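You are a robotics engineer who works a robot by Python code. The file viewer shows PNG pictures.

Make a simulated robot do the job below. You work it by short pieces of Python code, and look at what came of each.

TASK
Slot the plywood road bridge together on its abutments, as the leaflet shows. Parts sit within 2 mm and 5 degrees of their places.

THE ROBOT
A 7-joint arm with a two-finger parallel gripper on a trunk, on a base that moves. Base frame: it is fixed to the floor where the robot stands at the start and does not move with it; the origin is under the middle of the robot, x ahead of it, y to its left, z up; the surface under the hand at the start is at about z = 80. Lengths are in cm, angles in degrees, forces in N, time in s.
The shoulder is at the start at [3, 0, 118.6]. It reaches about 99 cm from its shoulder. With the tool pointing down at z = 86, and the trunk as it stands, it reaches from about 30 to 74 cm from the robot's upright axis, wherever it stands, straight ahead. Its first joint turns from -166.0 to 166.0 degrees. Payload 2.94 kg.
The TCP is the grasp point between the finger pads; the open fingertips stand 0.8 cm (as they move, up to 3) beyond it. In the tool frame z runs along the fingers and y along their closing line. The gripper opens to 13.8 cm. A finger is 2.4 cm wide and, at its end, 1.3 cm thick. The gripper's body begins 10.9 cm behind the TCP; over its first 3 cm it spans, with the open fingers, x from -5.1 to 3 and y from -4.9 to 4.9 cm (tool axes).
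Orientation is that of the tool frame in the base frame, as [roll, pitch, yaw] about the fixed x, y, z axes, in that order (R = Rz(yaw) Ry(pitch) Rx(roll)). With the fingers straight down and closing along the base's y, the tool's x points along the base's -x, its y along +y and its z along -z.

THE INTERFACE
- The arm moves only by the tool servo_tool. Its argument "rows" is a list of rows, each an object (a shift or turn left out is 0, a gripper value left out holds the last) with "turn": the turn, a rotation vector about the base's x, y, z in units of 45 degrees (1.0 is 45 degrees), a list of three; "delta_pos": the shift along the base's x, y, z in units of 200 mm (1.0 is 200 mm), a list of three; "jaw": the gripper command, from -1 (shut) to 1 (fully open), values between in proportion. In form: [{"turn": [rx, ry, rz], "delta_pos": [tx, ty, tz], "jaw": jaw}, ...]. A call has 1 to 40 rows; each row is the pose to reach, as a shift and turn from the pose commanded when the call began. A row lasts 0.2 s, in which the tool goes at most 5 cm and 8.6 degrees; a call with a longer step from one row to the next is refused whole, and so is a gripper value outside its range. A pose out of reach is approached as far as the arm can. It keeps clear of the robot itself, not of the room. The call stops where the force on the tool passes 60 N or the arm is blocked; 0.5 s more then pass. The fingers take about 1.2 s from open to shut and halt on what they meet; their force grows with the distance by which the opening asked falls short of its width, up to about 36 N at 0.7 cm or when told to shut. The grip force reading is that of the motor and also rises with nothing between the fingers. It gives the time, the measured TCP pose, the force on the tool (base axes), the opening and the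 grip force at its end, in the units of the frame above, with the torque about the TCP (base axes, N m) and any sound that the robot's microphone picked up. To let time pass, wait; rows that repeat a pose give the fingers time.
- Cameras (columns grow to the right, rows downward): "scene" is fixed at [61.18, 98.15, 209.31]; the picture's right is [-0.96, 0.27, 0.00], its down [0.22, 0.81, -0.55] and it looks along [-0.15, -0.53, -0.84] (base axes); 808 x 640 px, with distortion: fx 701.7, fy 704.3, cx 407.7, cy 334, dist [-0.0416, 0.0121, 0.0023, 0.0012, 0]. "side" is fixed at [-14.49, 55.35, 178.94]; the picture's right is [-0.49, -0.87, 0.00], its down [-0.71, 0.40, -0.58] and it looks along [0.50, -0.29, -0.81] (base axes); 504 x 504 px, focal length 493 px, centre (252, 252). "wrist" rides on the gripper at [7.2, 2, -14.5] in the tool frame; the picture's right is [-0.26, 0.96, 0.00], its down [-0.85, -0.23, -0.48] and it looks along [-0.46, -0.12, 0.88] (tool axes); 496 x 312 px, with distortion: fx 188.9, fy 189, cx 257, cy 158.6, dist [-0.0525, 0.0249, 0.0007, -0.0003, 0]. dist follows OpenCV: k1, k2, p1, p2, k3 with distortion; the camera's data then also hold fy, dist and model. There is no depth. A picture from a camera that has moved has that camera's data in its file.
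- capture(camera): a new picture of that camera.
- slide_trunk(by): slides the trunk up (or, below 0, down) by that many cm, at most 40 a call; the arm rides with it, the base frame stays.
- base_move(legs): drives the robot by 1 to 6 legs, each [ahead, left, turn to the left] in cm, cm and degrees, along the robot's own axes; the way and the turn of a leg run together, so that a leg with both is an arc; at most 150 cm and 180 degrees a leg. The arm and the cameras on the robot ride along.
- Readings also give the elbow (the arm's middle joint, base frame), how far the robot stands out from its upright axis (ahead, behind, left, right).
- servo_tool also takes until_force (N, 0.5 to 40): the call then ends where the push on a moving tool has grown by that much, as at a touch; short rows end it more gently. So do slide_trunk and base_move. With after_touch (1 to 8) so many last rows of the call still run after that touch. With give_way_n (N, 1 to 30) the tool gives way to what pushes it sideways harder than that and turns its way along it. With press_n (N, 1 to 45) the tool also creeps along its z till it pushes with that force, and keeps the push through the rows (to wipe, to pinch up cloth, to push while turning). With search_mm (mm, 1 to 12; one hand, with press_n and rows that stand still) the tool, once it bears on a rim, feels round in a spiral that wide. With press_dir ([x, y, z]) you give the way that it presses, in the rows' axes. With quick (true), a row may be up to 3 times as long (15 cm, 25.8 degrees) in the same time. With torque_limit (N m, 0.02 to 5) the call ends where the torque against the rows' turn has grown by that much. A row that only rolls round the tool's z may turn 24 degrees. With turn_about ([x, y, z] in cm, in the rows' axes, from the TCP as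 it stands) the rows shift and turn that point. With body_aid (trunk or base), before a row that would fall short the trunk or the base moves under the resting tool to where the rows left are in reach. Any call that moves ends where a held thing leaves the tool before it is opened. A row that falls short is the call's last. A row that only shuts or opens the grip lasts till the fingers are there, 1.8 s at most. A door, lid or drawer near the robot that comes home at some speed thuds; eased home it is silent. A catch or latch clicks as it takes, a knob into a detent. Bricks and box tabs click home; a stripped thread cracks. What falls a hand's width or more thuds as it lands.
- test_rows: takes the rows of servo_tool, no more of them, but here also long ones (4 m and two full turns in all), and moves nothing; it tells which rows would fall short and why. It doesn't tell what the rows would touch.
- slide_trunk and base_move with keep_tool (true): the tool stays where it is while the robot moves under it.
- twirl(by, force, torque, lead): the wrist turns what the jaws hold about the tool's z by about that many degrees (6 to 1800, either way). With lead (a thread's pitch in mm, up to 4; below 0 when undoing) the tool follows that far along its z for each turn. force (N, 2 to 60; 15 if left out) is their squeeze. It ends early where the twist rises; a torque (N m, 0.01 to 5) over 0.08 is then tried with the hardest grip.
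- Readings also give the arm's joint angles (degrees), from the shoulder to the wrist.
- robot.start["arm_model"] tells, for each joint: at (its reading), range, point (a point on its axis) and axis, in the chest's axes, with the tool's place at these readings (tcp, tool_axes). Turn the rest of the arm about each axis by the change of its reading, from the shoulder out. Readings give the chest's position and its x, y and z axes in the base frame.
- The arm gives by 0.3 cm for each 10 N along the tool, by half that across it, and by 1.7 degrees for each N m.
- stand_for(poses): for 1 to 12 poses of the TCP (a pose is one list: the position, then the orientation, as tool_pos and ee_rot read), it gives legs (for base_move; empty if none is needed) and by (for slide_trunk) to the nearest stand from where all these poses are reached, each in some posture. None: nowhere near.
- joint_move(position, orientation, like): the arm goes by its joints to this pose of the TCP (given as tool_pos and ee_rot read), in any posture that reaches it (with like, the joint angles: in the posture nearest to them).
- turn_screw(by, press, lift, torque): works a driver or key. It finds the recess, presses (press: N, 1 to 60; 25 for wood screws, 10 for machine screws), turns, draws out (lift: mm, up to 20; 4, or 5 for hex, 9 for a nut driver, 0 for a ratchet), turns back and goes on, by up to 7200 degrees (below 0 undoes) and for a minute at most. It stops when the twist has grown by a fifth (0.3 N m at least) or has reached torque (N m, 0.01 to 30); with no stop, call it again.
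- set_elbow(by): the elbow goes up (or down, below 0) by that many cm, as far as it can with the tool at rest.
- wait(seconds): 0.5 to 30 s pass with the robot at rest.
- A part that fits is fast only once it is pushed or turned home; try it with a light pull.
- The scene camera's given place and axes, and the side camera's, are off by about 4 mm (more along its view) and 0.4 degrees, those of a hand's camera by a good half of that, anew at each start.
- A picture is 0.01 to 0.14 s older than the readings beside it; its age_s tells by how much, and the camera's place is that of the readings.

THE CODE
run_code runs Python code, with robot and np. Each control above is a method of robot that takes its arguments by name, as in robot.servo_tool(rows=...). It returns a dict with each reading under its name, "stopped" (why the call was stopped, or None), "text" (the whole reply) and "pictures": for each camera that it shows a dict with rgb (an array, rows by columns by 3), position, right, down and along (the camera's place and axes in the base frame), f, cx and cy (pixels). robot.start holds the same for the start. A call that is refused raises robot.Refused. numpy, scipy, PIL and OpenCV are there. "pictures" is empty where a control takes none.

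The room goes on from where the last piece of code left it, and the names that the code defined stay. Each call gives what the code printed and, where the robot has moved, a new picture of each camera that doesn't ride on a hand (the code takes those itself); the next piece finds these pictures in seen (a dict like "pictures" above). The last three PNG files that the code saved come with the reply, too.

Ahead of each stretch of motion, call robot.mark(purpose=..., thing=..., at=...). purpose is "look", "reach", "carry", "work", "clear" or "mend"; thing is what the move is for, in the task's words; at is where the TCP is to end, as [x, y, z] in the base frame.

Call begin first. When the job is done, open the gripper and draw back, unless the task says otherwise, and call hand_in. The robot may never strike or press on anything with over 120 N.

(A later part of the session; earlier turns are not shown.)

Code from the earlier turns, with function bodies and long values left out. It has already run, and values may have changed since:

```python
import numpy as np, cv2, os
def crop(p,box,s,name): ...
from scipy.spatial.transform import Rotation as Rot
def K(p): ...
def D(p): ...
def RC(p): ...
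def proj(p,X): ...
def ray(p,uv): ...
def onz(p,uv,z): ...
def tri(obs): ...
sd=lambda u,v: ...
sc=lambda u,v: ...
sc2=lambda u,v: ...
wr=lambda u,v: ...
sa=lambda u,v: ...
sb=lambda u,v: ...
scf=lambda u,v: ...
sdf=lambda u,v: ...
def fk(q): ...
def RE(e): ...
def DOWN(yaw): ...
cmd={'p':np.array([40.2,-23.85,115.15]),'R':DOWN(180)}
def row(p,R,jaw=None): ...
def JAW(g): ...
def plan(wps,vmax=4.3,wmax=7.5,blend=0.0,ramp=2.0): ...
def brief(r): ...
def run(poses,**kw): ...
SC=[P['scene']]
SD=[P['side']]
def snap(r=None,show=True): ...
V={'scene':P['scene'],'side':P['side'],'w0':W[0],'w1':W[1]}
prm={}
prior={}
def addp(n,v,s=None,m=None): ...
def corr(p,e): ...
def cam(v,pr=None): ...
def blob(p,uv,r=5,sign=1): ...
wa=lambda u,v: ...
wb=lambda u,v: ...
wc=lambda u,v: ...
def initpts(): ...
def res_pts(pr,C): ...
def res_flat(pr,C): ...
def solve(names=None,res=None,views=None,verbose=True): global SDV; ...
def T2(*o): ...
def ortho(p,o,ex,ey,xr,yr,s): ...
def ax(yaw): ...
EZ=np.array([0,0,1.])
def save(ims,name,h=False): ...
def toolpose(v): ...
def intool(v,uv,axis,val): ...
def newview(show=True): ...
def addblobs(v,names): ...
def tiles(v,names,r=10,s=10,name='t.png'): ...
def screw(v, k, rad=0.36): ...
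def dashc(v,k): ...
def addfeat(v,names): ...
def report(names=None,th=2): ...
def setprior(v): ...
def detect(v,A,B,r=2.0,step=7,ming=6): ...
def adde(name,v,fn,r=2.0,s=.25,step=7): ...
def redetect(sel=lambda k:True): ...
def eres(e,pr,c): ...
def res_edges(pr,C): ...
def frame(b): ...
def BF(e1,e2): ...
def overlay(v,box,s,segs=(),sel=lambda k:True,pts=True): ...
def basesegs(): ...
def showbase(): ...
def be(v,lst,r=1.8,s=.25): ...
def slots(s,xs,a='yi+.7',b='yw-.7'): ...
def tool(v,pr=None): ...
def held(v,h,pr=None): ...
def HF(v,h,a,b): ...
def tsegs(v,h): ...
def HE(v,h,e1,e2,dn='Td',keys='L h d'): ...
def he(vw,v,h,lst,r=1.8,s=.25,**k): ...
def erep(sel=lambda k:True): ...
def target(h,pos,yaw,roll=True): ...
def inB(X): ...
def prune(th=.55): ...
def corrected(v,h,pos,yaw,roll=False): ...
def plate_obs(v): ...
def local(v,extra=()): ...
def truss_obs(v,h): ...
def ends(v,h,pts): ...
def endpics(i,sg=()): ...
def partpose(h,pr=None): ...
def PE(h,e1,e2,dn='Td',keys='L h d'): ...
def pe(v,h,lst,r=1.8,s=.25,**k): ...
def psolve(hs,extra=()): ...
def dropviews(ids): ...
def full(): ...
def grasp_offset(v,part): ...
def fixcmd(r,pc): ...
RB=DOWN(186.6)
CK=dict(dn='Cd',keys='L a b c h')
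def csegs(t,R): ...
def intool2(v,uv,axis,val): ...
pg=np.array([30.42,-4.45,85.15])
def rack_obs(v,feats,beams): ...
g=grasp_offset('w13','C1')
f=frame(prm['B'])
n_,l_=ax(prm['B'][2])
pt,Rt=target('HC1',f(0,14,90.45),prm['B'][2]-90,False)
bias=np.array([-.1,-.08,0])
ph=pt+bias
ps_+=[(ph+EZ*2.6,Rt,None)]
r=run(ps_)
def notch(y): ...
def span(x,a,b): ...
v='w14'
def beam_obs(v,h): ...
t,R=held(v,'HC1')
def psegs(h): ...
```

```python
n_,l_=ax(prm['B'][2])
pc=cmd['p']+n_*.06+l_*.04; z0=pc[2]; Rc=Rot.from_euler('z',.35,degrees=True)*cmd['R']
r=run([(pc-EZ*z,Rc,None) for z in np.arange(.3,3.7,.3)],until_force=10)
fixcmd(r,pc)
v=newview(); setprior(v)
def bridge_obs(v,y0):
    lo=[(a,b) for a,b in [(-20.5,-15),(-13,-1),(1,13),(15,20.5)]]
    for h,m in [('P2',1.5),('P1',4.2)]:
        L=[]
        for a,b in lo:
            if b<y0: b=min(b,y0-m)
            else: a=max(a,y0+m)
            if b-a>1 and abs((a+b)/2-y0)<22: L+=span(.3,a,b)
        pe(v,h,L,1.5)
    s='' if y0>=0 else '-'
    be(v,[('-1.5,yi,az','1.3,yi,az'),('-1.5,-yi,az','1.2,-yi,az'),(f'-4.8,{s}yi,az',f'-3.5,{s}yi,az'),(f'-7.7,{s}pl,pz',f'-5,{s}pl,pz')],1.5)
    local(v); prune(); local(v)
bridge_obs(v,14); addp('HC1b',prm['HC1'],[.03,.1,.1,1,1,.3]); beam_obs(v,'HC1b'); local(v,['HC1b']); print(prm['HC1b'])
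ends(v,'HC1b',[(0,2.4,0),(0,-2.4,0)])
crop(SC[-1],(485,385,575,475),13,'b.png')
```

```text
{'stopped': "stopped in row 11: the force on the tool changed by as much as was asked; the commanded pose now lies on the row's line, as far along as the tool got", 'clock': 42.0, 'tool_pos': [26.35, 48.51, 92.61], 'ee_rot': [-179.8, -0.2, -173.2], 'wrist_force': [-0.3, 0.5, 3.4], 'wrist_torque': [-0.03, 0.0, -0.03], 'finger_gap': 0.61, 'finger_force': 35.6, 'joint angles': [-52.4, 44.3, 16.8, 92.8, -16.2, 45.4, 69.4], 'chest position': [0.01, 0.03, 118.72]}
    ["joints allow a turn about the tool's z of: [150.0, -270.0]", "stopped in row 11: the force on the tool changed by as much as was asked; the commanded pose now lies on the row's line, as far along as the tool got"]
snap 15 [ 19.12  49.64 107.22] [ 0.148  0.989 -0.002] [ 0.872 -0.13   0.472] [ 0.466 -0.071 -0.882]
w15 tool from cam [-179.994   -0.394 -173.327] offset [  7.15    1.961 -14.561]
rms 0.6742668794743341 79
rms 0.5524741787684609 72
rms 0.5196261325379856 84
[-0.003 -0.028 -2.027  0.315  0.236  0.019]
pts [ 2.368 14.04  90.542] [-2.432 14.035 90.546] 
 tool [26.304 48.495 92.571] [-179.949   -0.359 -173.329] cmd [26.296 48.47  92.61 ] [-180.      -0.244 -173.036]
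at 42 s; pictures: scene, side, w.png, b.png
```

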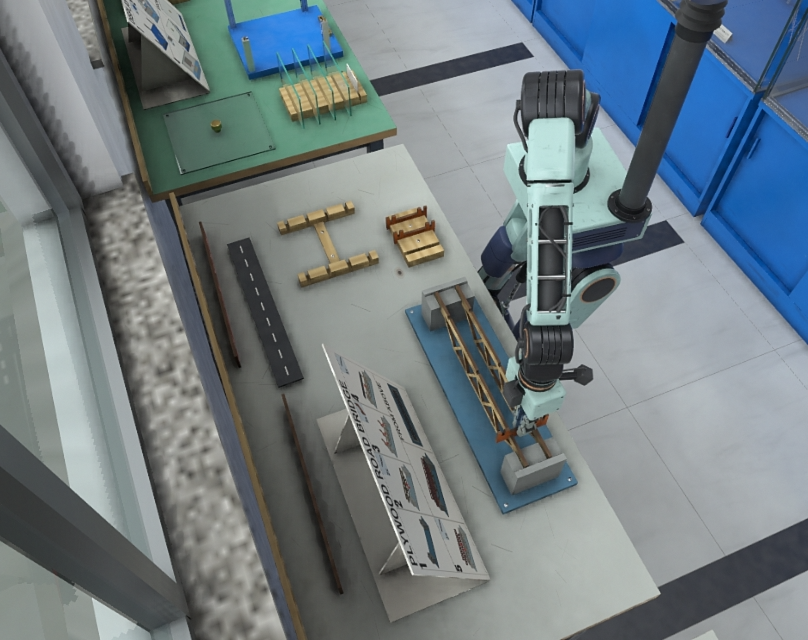

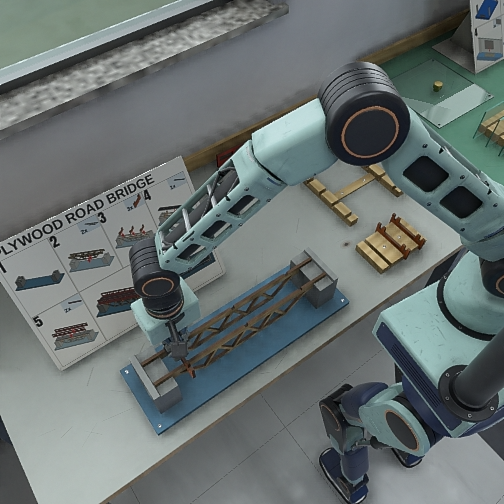

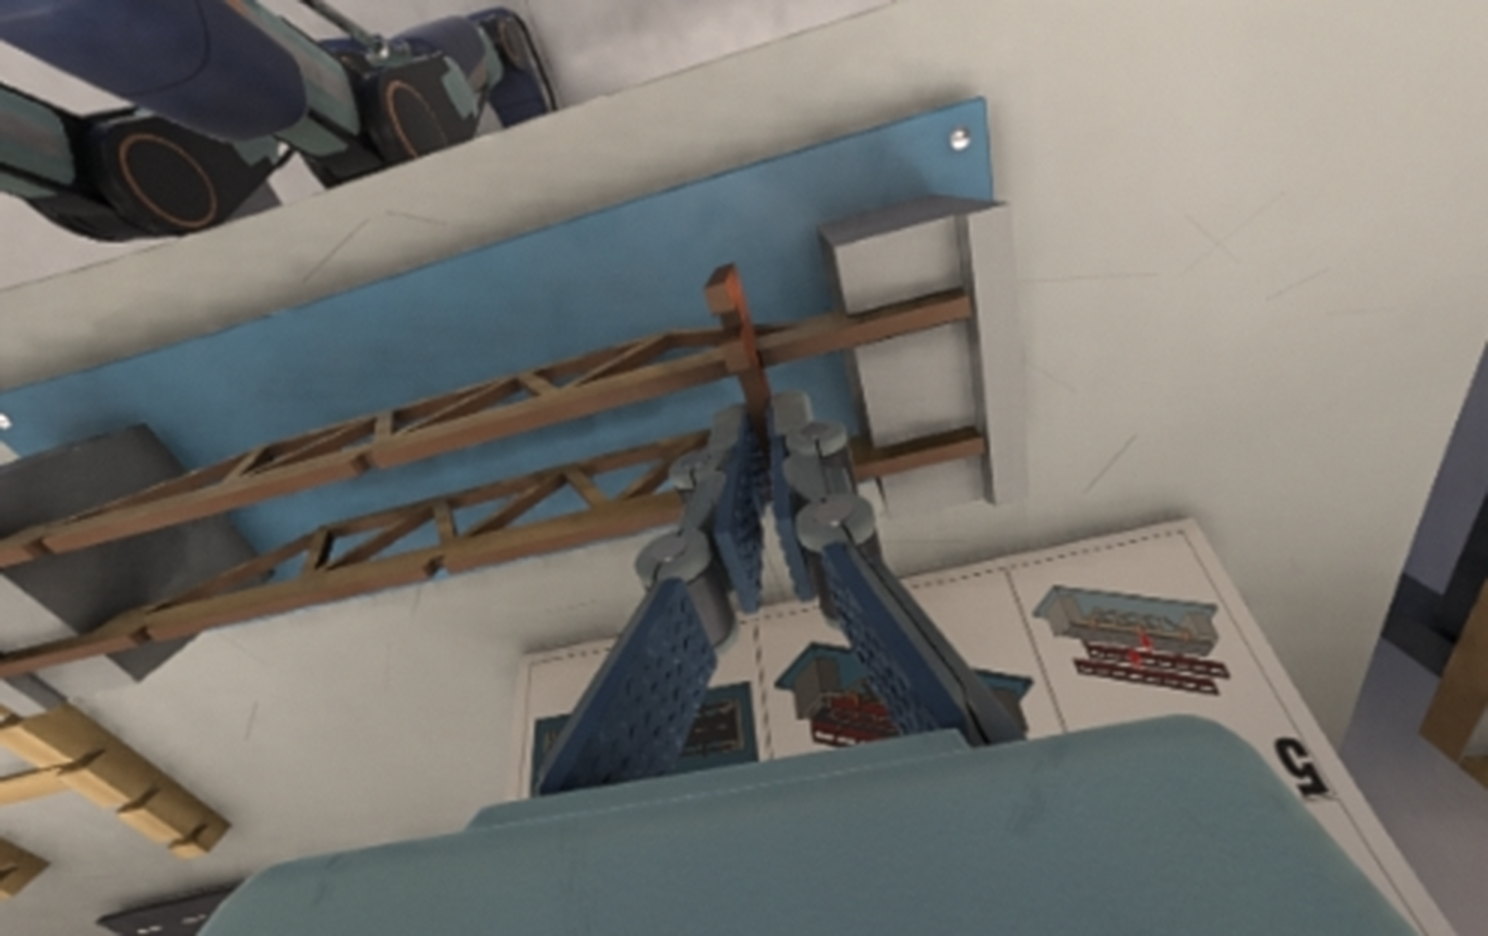

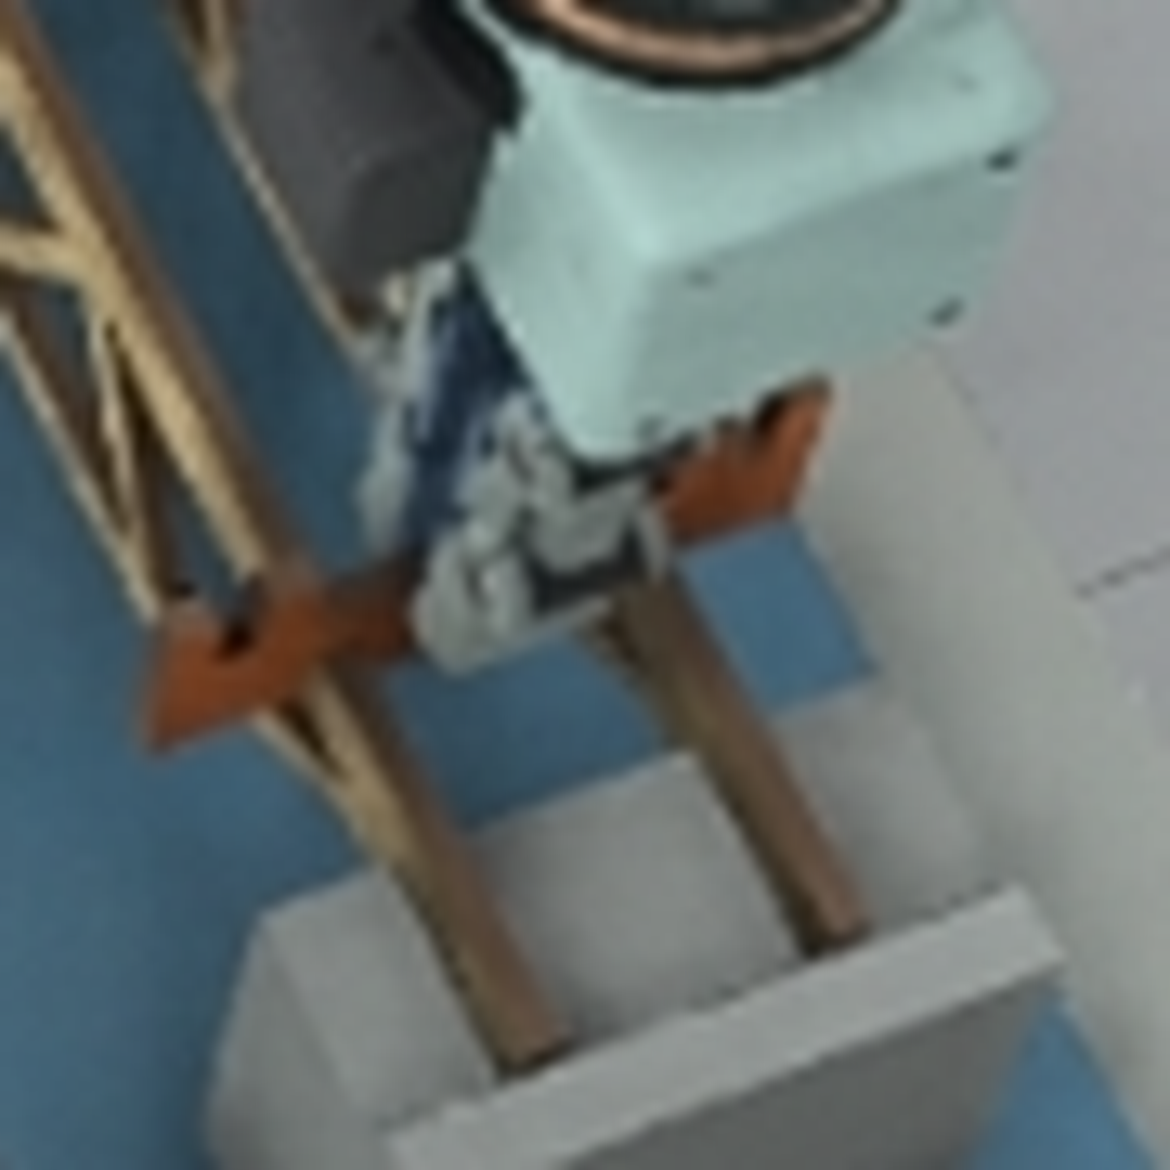

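```python
robot.mark(purpose='work',thing='first cross beam',at=[26.3,48.5,92.55])
p0=cmd['p'].copy()
r=run([(p0-EZ*z,Rc,None) for z in [.3,.6,.6]])
v=newview(False); setprior(v)
bridge_obs(v,14); addp('HC1c',prm['HC1'],[.03,.1,.3,1,1,.3]); beam_obs(v,'HC1c'); local(v,['HC1c']); print(prm['HC1c'])
ends(v,'HC1c',[(0,2.4,0),(0,-2.4,0)])
save([ortho(cam(vv),f(2.36+.3,0,0),l_,EZ,(-2,2),(88.5,90.5),200) for vv in ['w11','w14','w15']],'a.png')
```

```text
{'stopped': None, 'clock': 42.6, 'tool_pos': [26.35, 48.5, 92.6], 'ee_rot': [179.8, -0.1, -173.3], 'wrist_force': [-0.3, -0.1, 15.1], 'wrist_torque': [-0.03, 0.06, 0.01], 'finger_gap': 0.61, 'finger_force': 34.7, 'joint angles': [-52.3, 44.4, 16.8, 92.9, -16.2, 45.1, 69.3], 'chest position': [-0.11, -0.21, 118.61]}
    ["joints allow a turn about the tool's z of: [150.0, -270.0]"]
snap 16 [ 19.04  49.52 107.24] [0.147 0.989 0.003] [ 0.871 -0.131  0.473] [ 0.468 -0.067 -0.881]
w16 tool from cam [ 179.76    -0.248 -173.244] offset [  7.203   1.934 -14.601]
rms 0.7453636871375507 81
rms 0.6776597904077485 72
rms 0.6307269854349455 84
[ 0.002 -0.021 -2.068  0.268  0.252  0.033]
pts [ 2.357 14.031 90.512] [-2.443 14.022 90.509] 
 tool [26.283 48.475 92.579] [ 179.745   -0.231 -173.297] cmd [26.296 48.47  92.01 ] [-180.      -0.244 -173.036]
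at 43 s; pictures: scene, side, a.png
```

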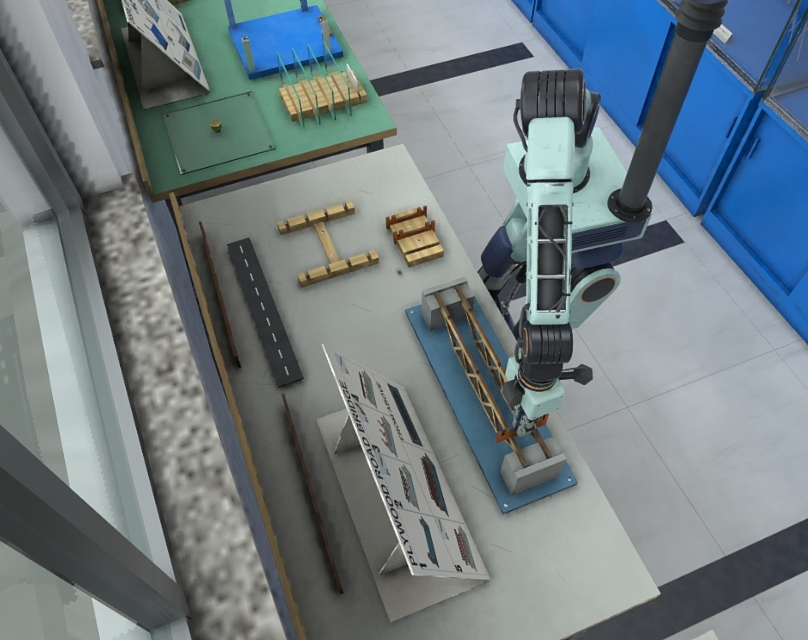

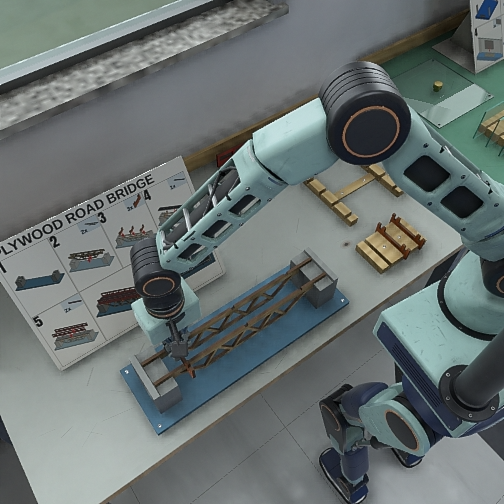

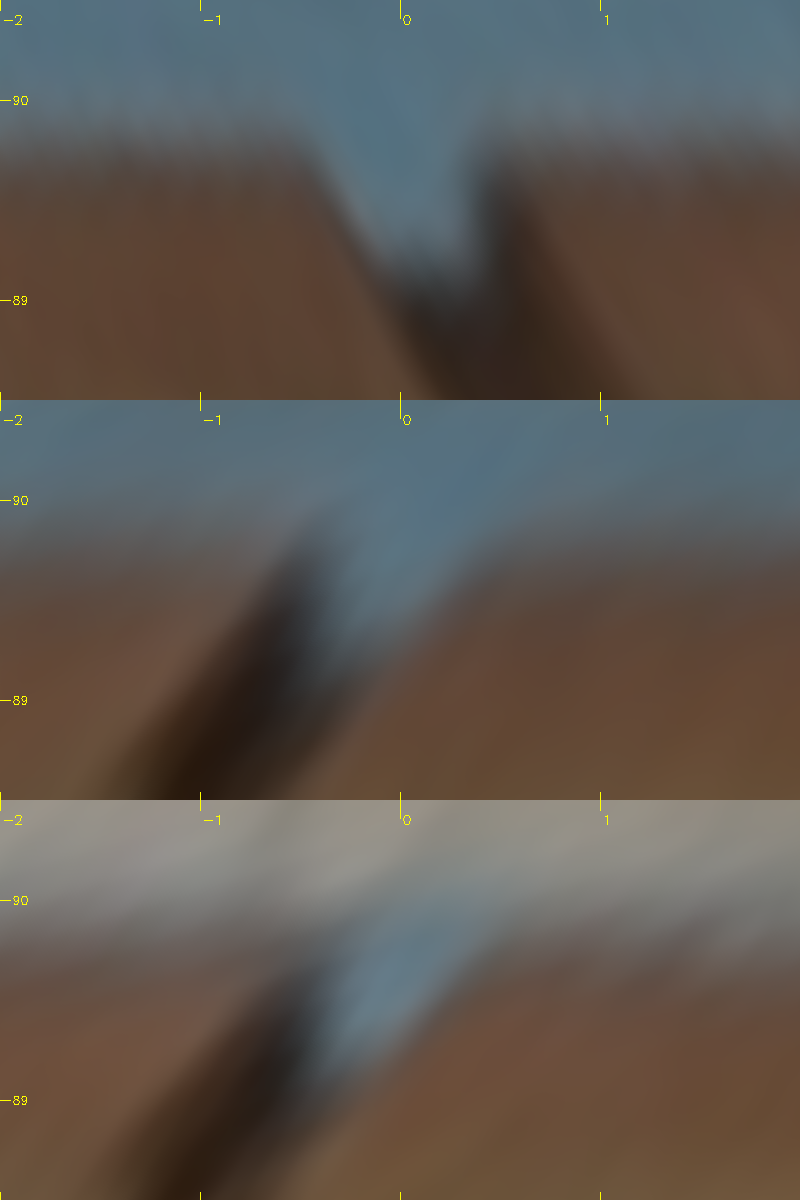

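```python
dropviews([15,16])
for k in ['HC1b','HC1c']: prm.pop(k);prior.pop(k)
robot.mark(purpose='clear',thing='first cross beam',at=[26.3,48.5,97.5])
r=run([(p0,Rc,None),(p0,Rc,JAW(3.0))])
def fetch_beam(C,thing):
    pg=np.r_[prm[C][:2]-[.03,.01],85.15]
    robot.mark(purpose='reach',thing=thing,at=list(map(float,pg)))
    ps_=plan([(cmd['p']+EZ*5,RB),([32,5,96],RB),(pg+EZ*6.5,RB),(pg+EZ*1.0,RB)],vmax=4.3,blend=0.8,ramp=3)
    ps_+=[(pg+EZ*.45,RB,None),(pg+EZ*.12,RB,None),(pg+EZ*.04,RB,None)]
    t=robot.test_rows(rows=[row(*p) for p in ps_]); assert 'every row' in t['text'],t['text']
    r=run(ps_); assert not r['stopped'] and abs(r['wrist_force'][2])<3
    return r
r=fetch_beam('C2','second cross beam')
v=newview(); setprior(v)
rack_obs(v,['ps far-y','ps near-y'],['C2','C3'])
g=grasp_offset(v,'C2'); print(g)
```

```text
{'stopped': None, 'clock': 43.3, 'tool_pos': [26.22, 48.42, 92.49], 'ee_rot': [180.0, -0.2, -172.9], 'wrist_force': [-0.1, -0.4, 0.3], 'wrist_torque': [-0.01, -0.02, -0.01], 'finger_gap': 2.99, 'finger_force': 0.1, 'joint angles': [-52.2, 44.2, 16.8, 93.3, -16.2, 44.9, 69.1], 'chest position': [-0.04, -0.06, 118.56]}
    ["joints allow a turn about the tool's z of: [150.0, -270.0]"]
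{'stopped': None, 'clock': 47.9, 'tool_pos': [30.94, -9.44, 85.13], 'ee_rot': [-179.8, 0.1, -173.6], 'wrist_force': [-0.2, -0.1, 0.6], 'wrist_torque': [0.01, -0.01, -0.01], 'finger_gap': 2.99, 'finger_force': 0.1, 'joint angles': [20.4, 33.3, 1.9, 141.1, -11.0, 5.6, -14.4], 'chest position': [-0.02, -0.06, 118.57]}
    ["joints allow a turn about the tool's z of: [270.0, -220.0]"]
snap 17 [23.53 -8.34 99.68] [ 0.15   0.989 -0.002] [ 0.868 -0.131  0.478] [ 0.473 -0.073 -0.878]
w17 tool from cam [-179.9      0.029 -173.443] offset [  7.229   1.914 -14.557]
rms 1.341436914692602 30
rms 0.5916768847898531 27
[-0.011  0.104 -2.037 -0.08   0.135  0.086]
at 48 s; pictures: scene, side, w.png
```

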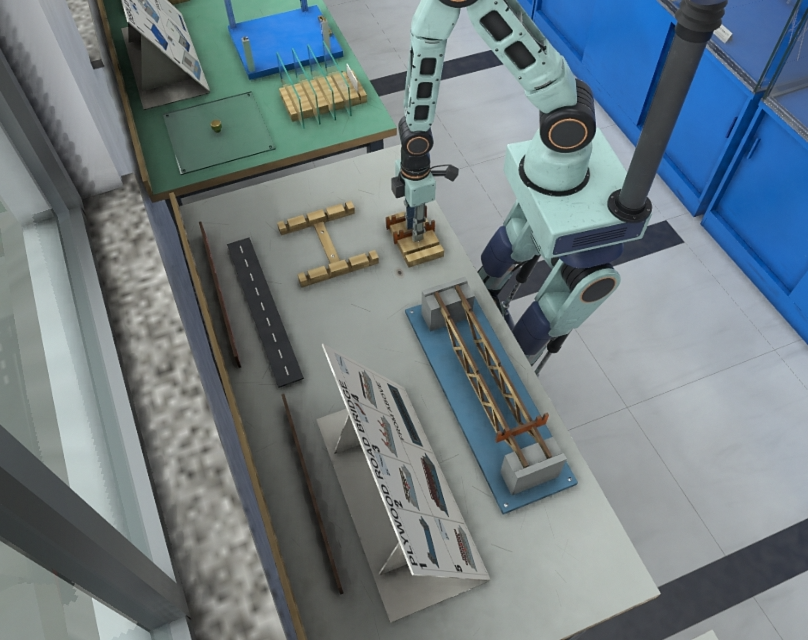

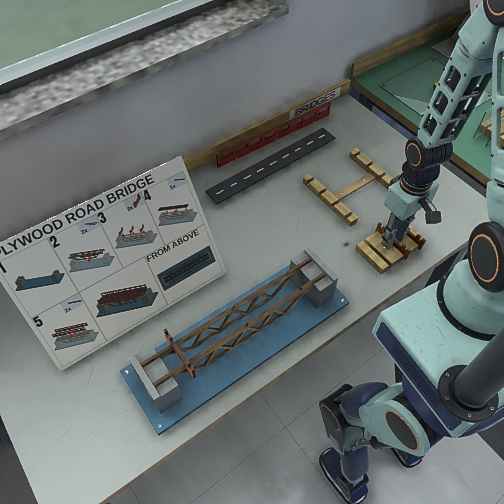

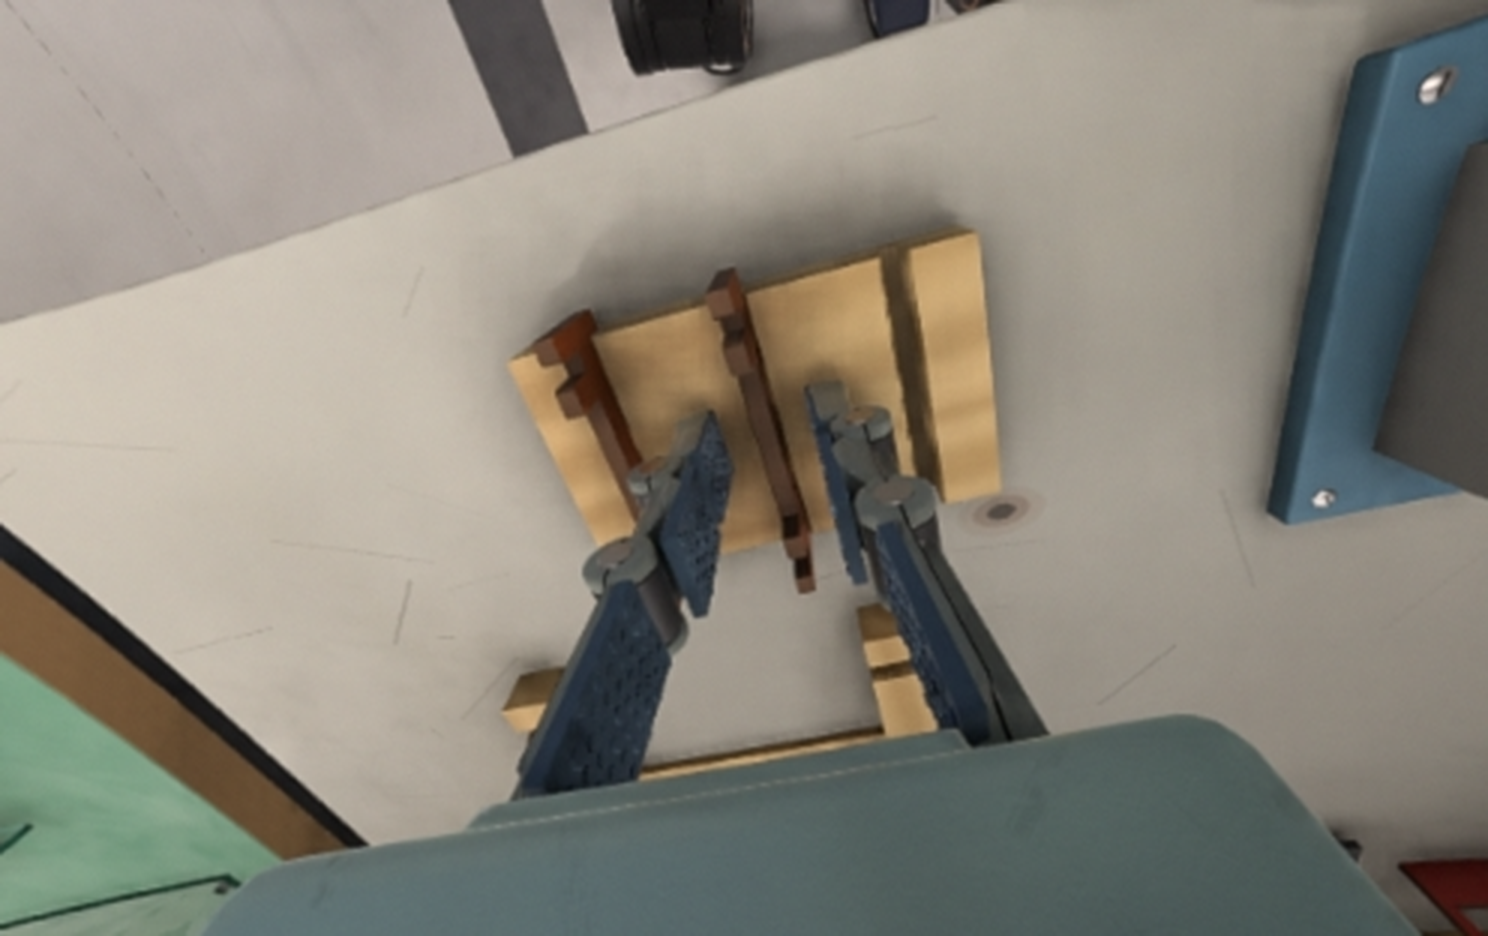

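```python
def carry_beam(h,g,y0,thing):
    addp(h,[0,g[1],g[2],g[3],0,0],[.02,.05,.08,.4,.3,.1])
    r=run([(cmd['p'],cmd['R'],-1.0)]); assert .45<r['finger_gap']<.72
    f=frame(prm['B']); n_,l_=ax(prm['B'][2])
    pt,Rt=target(h,f(-.02,y0+.01,90.54),prm['B'][2]-90+.2,False); print(pt)
    robot.mark(purpose='carry',thing=thing,at=list(map(float,pt)))
    ph=pt
    ps_=plan([(cmd['p']+EZ*6,cmd['R']),([32,4,98],Rt),(ph-l_*3+EZ*5.5,Rt),(ph+EZ*3.6,Rt),(ph+EZ*2.8,Rt)],vmax=4.2,blend=0.8,ramp=3)
    ps_+=[(ph+EZ*2.5,Rt,None)]
    t=robot.test_rows(rows=[row(*p) for p in ps_]); assert 'every row' in t['text'],t['text']
    r=run(ps_); v=newview(); setprior(v)
    bridge_obs(v,y0); beam_obs(v,h); local(v,[h]); prune(); local(v,[h]); print(prm[h])
    ends(v,h,[(0,2.4,-2.4),(0,-2.4,-2.4)])
    save([overlay(v,(120,55,400,195),5.5,csegs(*held(v,h))+psegs('P1')+psegs('P2'))],'a.png')
    return v
v=carry_beam('HC2',g,0,'second cross beam')
```

```text
{'stopped': None, 'clock': 48.9, 'tool_pos': [30.94, -9.44, 85.13], 'ee_rot': [-179.8, 0.1, -173.6], 'wrist_force': [0.3, 0.7, -0.3], 'wrist_torque': [0.02, 0.02, 0.02], 'finger_gap': 0.6, 'finger_force': 35.5, 'joint angles': [20.4, 33.3, 1.9, 141.1, -11.0, 5.6, -14.4], 'chest position': [-0.03, -0.06, 118.57]}
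    ['mean force: [-0.02, 0.08, 0.24]', "joints allow a turn about the tool's z of: [270.0, -220.0]"]
[27.789 34.546 92.577]
{'stopped': None, 'clock': 52.7, 'tool_pos': [27.98, 34.64, 95.06], 'ee_rot': [180.0, 0.1, -173.0], 'wrist_force': [-0.5, 0.3, 0.1], 'wrist_torque': [0.0, 0.01, 0.01], 'finger_gap': 0.6, 'finger_force': 35.2, 'joint angles': [-36.5, 29.3, 21.3, 117.4, -17.7, 36.3, 62.6], 'chest position': [-0.02, -0.06, 118.6]}
    ["joints allow a turn about the tool's z of: [170.0, -270.0]"]
snap 18 [ 20.47  35.67 109.56] [ 0.144  0.99  -0.001] [ 0.869 -0.126  0.478] [ 0.473 -0.07  -0.878]
w18 tool from cam [-179.924    0.042 -173.085] offset [  7.321   1.907 -14.508]
rms 0.6664298935657871 96
rms 0.3318993738903339 87
rms 0.3529686252111839 98
rms 0.33088200245353055 97
[-0.008  0.083 -2.078  0.049  0.027 -0.006]
pts [ 2.463  0.113 90.533] [-2.337  0.083 90.525] 
 tool [27.878 34.64  95.007] [-179.944    0.052 -173.006] cmd [27.789 34.546 95.077] [-180.       0.08  -173.172]
at 53 s; pictures: scene, side, w.png, a.png
```

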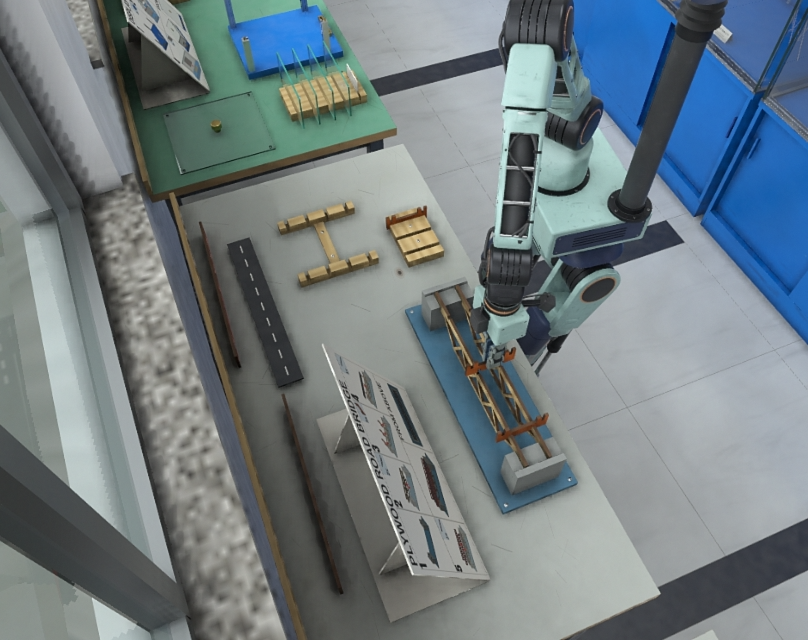

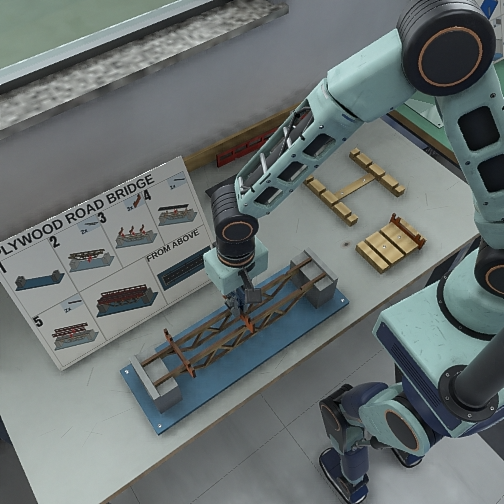

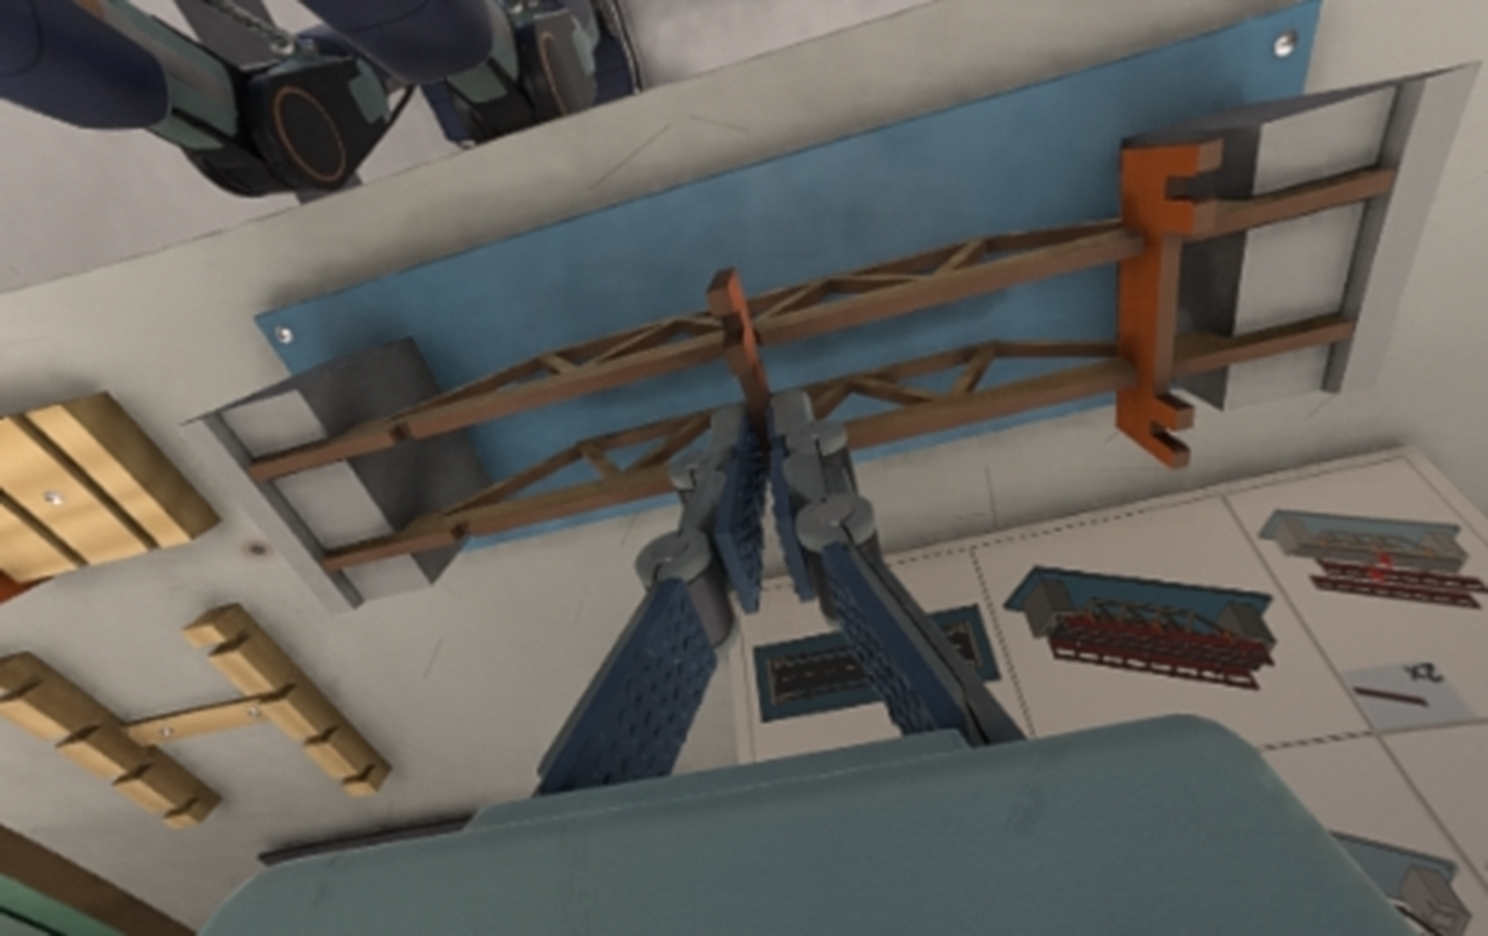

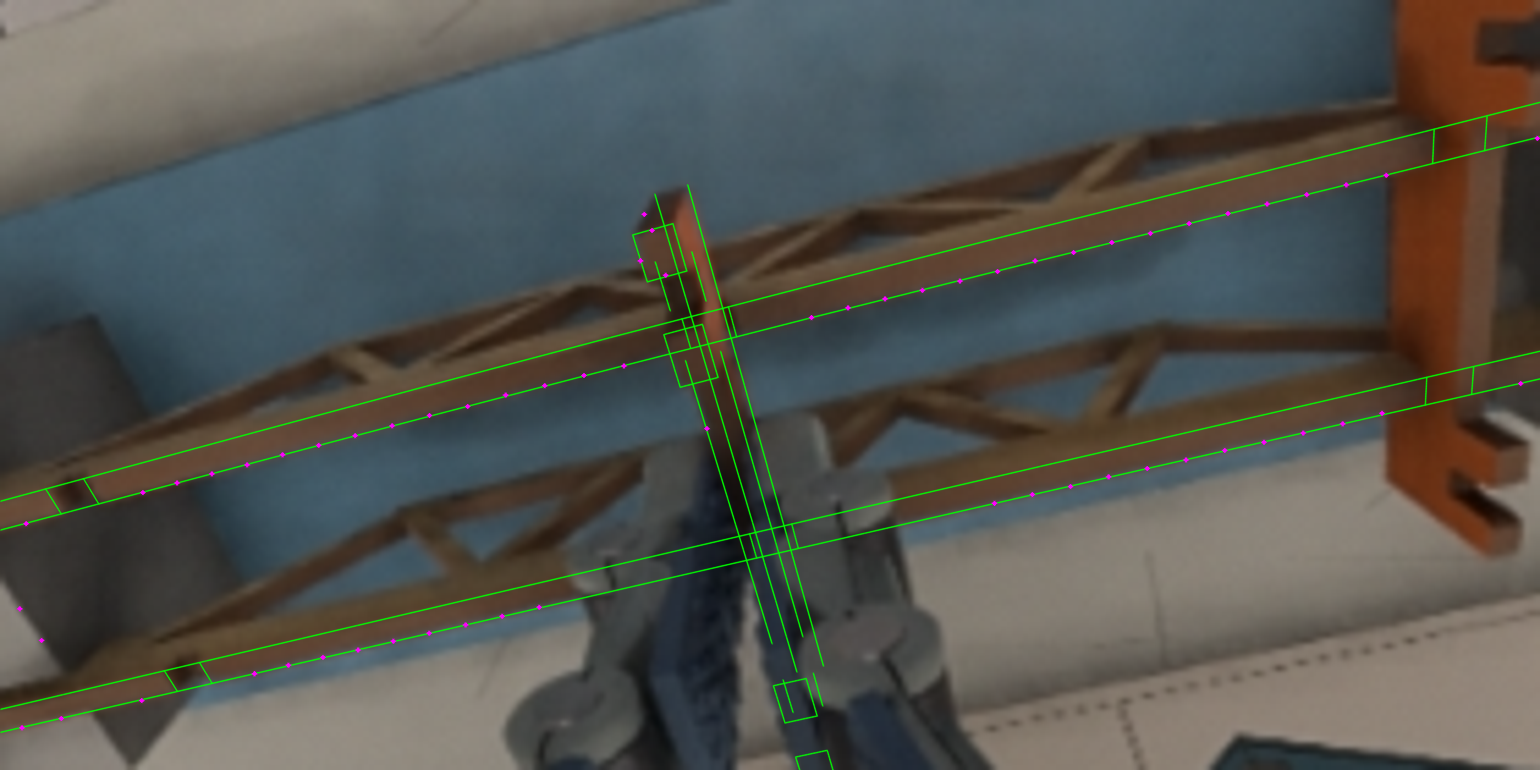

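```python
def seat_beam(v,h,y0,gain=.7):
    n_,l_=ax(prm['B'][2]); t,R=held(v,h); e=inB(t+R@[0,0,-2.4])-[-.03,y0+.01,0]
    pc=cmd['p']-gain*(n_*e[0]+l_*e[1]); Rc=cmd['R']
    r=run([(pc-EZ*z,Rc,None) for z in np.arange(.3,3.7,.3)],until_force=12); fixcmd(r,pc)
    v=newview(); setprior(v)
    bridge_obs(v,y0); addp('Hx',prm[h],[.03,.1,.2,1,1,.3]); beam_obs(v,'Hx'); local(v,['Hx']); print(prm['Hx'])
    ends(v,'Hx',[(0,2.4,0),(0,-2.4,0)]); z=held(v,'Hx')[0][2]
    dropviews([int(v[1:])]); prm.pop('Hx'); prior.pop('Hx'); return z
z=seat_beam('w18','HC2',0)
```

```text
{'stopped': "stopped in row 11: the force on the tool changed by as much as was asked; the commanded pose now lies on the row's line, as far along as the tool got", 'clock': 55.4, 'tool_pos': [27.73, 34.58, 92.63], 'ee_rot': [180.0, 0.1, -173.0], 'wrist_force': [0.6, 0.8, 1.4], 'wrist_torque': [0.03, 0.02, 0.0], 'finger_gap': 0.6, 'finger_force': 35.1, 'joint angles': [-38.0, 32.1, 19.5, 117.9, -19.2, 33.0, 64.0], 'chest position': [-0.03, -0.07, 118.59]}
    ["joints allow a turn about the tool's z of: [170.0, -270.0]", "stopped in row 11: the force on the tool changed by as much as was asked; the commanded pose now lies on the row's line, as far along as the tool got"]
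snap 19 [ 20.43  35.7  107.15] [ 0.143  0.99  -0.   ] [ 0.87  -0.126  0.477] [ 0.473 -0.069 -0.879]
w19 tool from cam [-179.986   -0.003 -173.038] offset [  7.111   1.993 -14.52 ]
rms 0.5264876636853543 106
rms 0.5006571881470157 103
rms 0.48321198797752685 115
[-0.013  0.09  -2.1    0.056 -0.013 -0.021]
pts [ 2.333  0.033 90.512] [-2.467  0.005 90.504] 
 tool [27.758 34.541 92.607] [-179.943    0.035 -173.017] cmd [27.731 34.478 92.63 ] [-180.       0.08  -173.172]
at 55 s; pictures: scene, side, w.png
```

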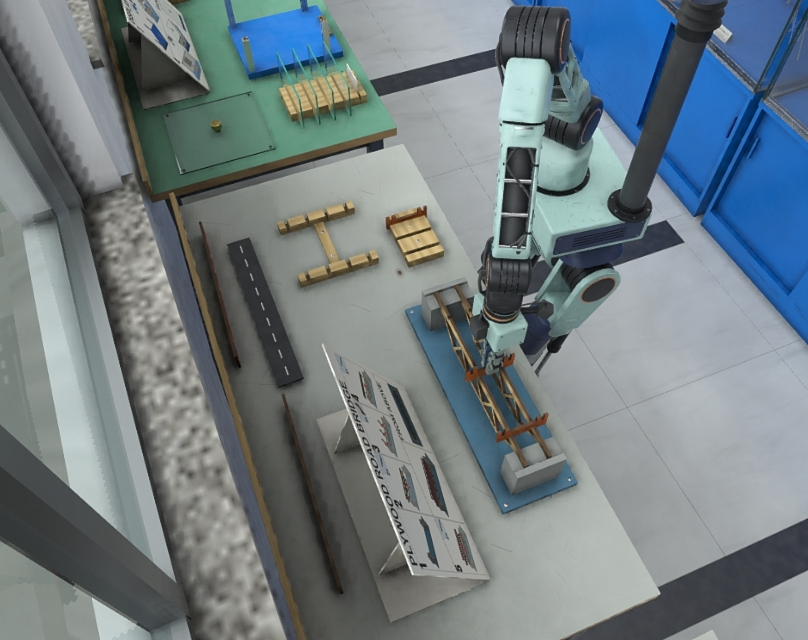

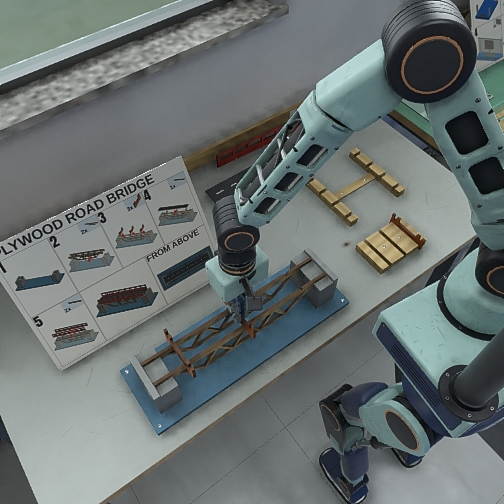

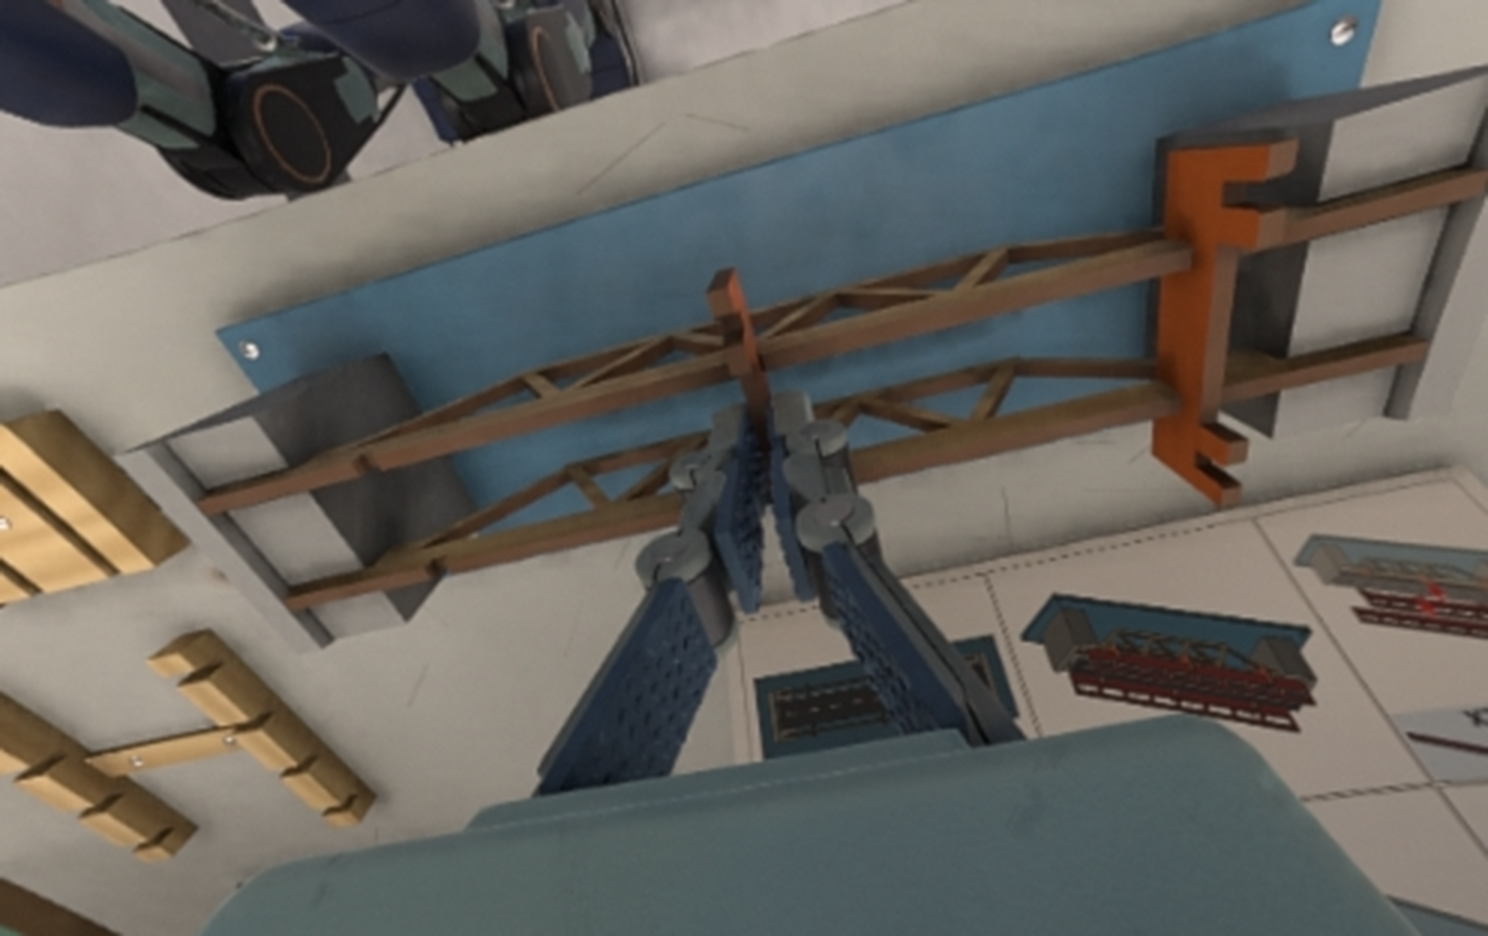

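```python
robot.mark(purpose='clear',thing='second cross beam',at=[27.7,34.5,97.5])
r=run([(cmd['p'],cmd['R'],JAW(3.0))])
r=fetch_beam('C3','third cross beam')
v=newview(); setprior(v)
addfeat(v,['stain'])
pe(v,'C3',[('.3,-2,0','.3,2,0'),('.3,-L+.1,h','.3,-c-.1,h'),('.2,-a,h','-.2,-a,h'),('.2,L,h','-.2,L,h'),('.3,L-.1,h','.3,c+.1,h')],1.8,**CK)
local(v)
g=grasp_offset(v,'C3'); print(g)
```

```text
{'stopped': None, 'clock': 56.2, 'tool_pos': [27.76, 34.52, 92.65], 'ee_rot': [-179.9, 0.1, -173.0], 'wrist_force': [0.2, -0.6, -0.5], 'wrist_torque': [-0.01, 0.02, 0.02], 'finger_gap': 3.01, 'finger_force': 0.1, 'joint angles': [-38.1, 32.1, 19.4, 118.0, -19.3, 32.9, 64.0], 'chest position': [-0.03, -0.06, 118.6]}
    ['mean force: [0.19, 0.01, 0.12]', "joints allow a turn about the tool's z of: [170.0, -270.0]"]
{'stopped': None, 'clock': 60.5, 'tool_pos': [31.52, -14.42, 85.23], 'ee_rot': [-180.0, 0.2, -173.4], 'wrist_force': [0.5, -0.4, 0.5], 'wrist_torque': [0.02, -0.01, -0.04], 'finger_gap': 3.01, 'finger_force': 0.0, 'joint angles': [30.4, 34.5, 3.9, 136.8, -14.4, 8.9, -19.6], 'chest position': [-0.03, -0.06, 118.6]}
    ["joints allow a turn about the tool's z of: [270.0, -210.0]"]
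snap 20 [ 24.19 -13.24  99.75] [ 0.148  0.989 -0.   ] [ 0.869 -0.13   0.478] [ 0.473 -0.071 -0.878]
w20 tool from cam [-179.98     0.05  -173.337] offset [  7.131   2.017 -14.527]
rms 1.3090513076681332 17
[ 0.022  0.051 -2.007 -0.075  0.327  0.022]
at 60 s; pictures: scene, side, w.png
```

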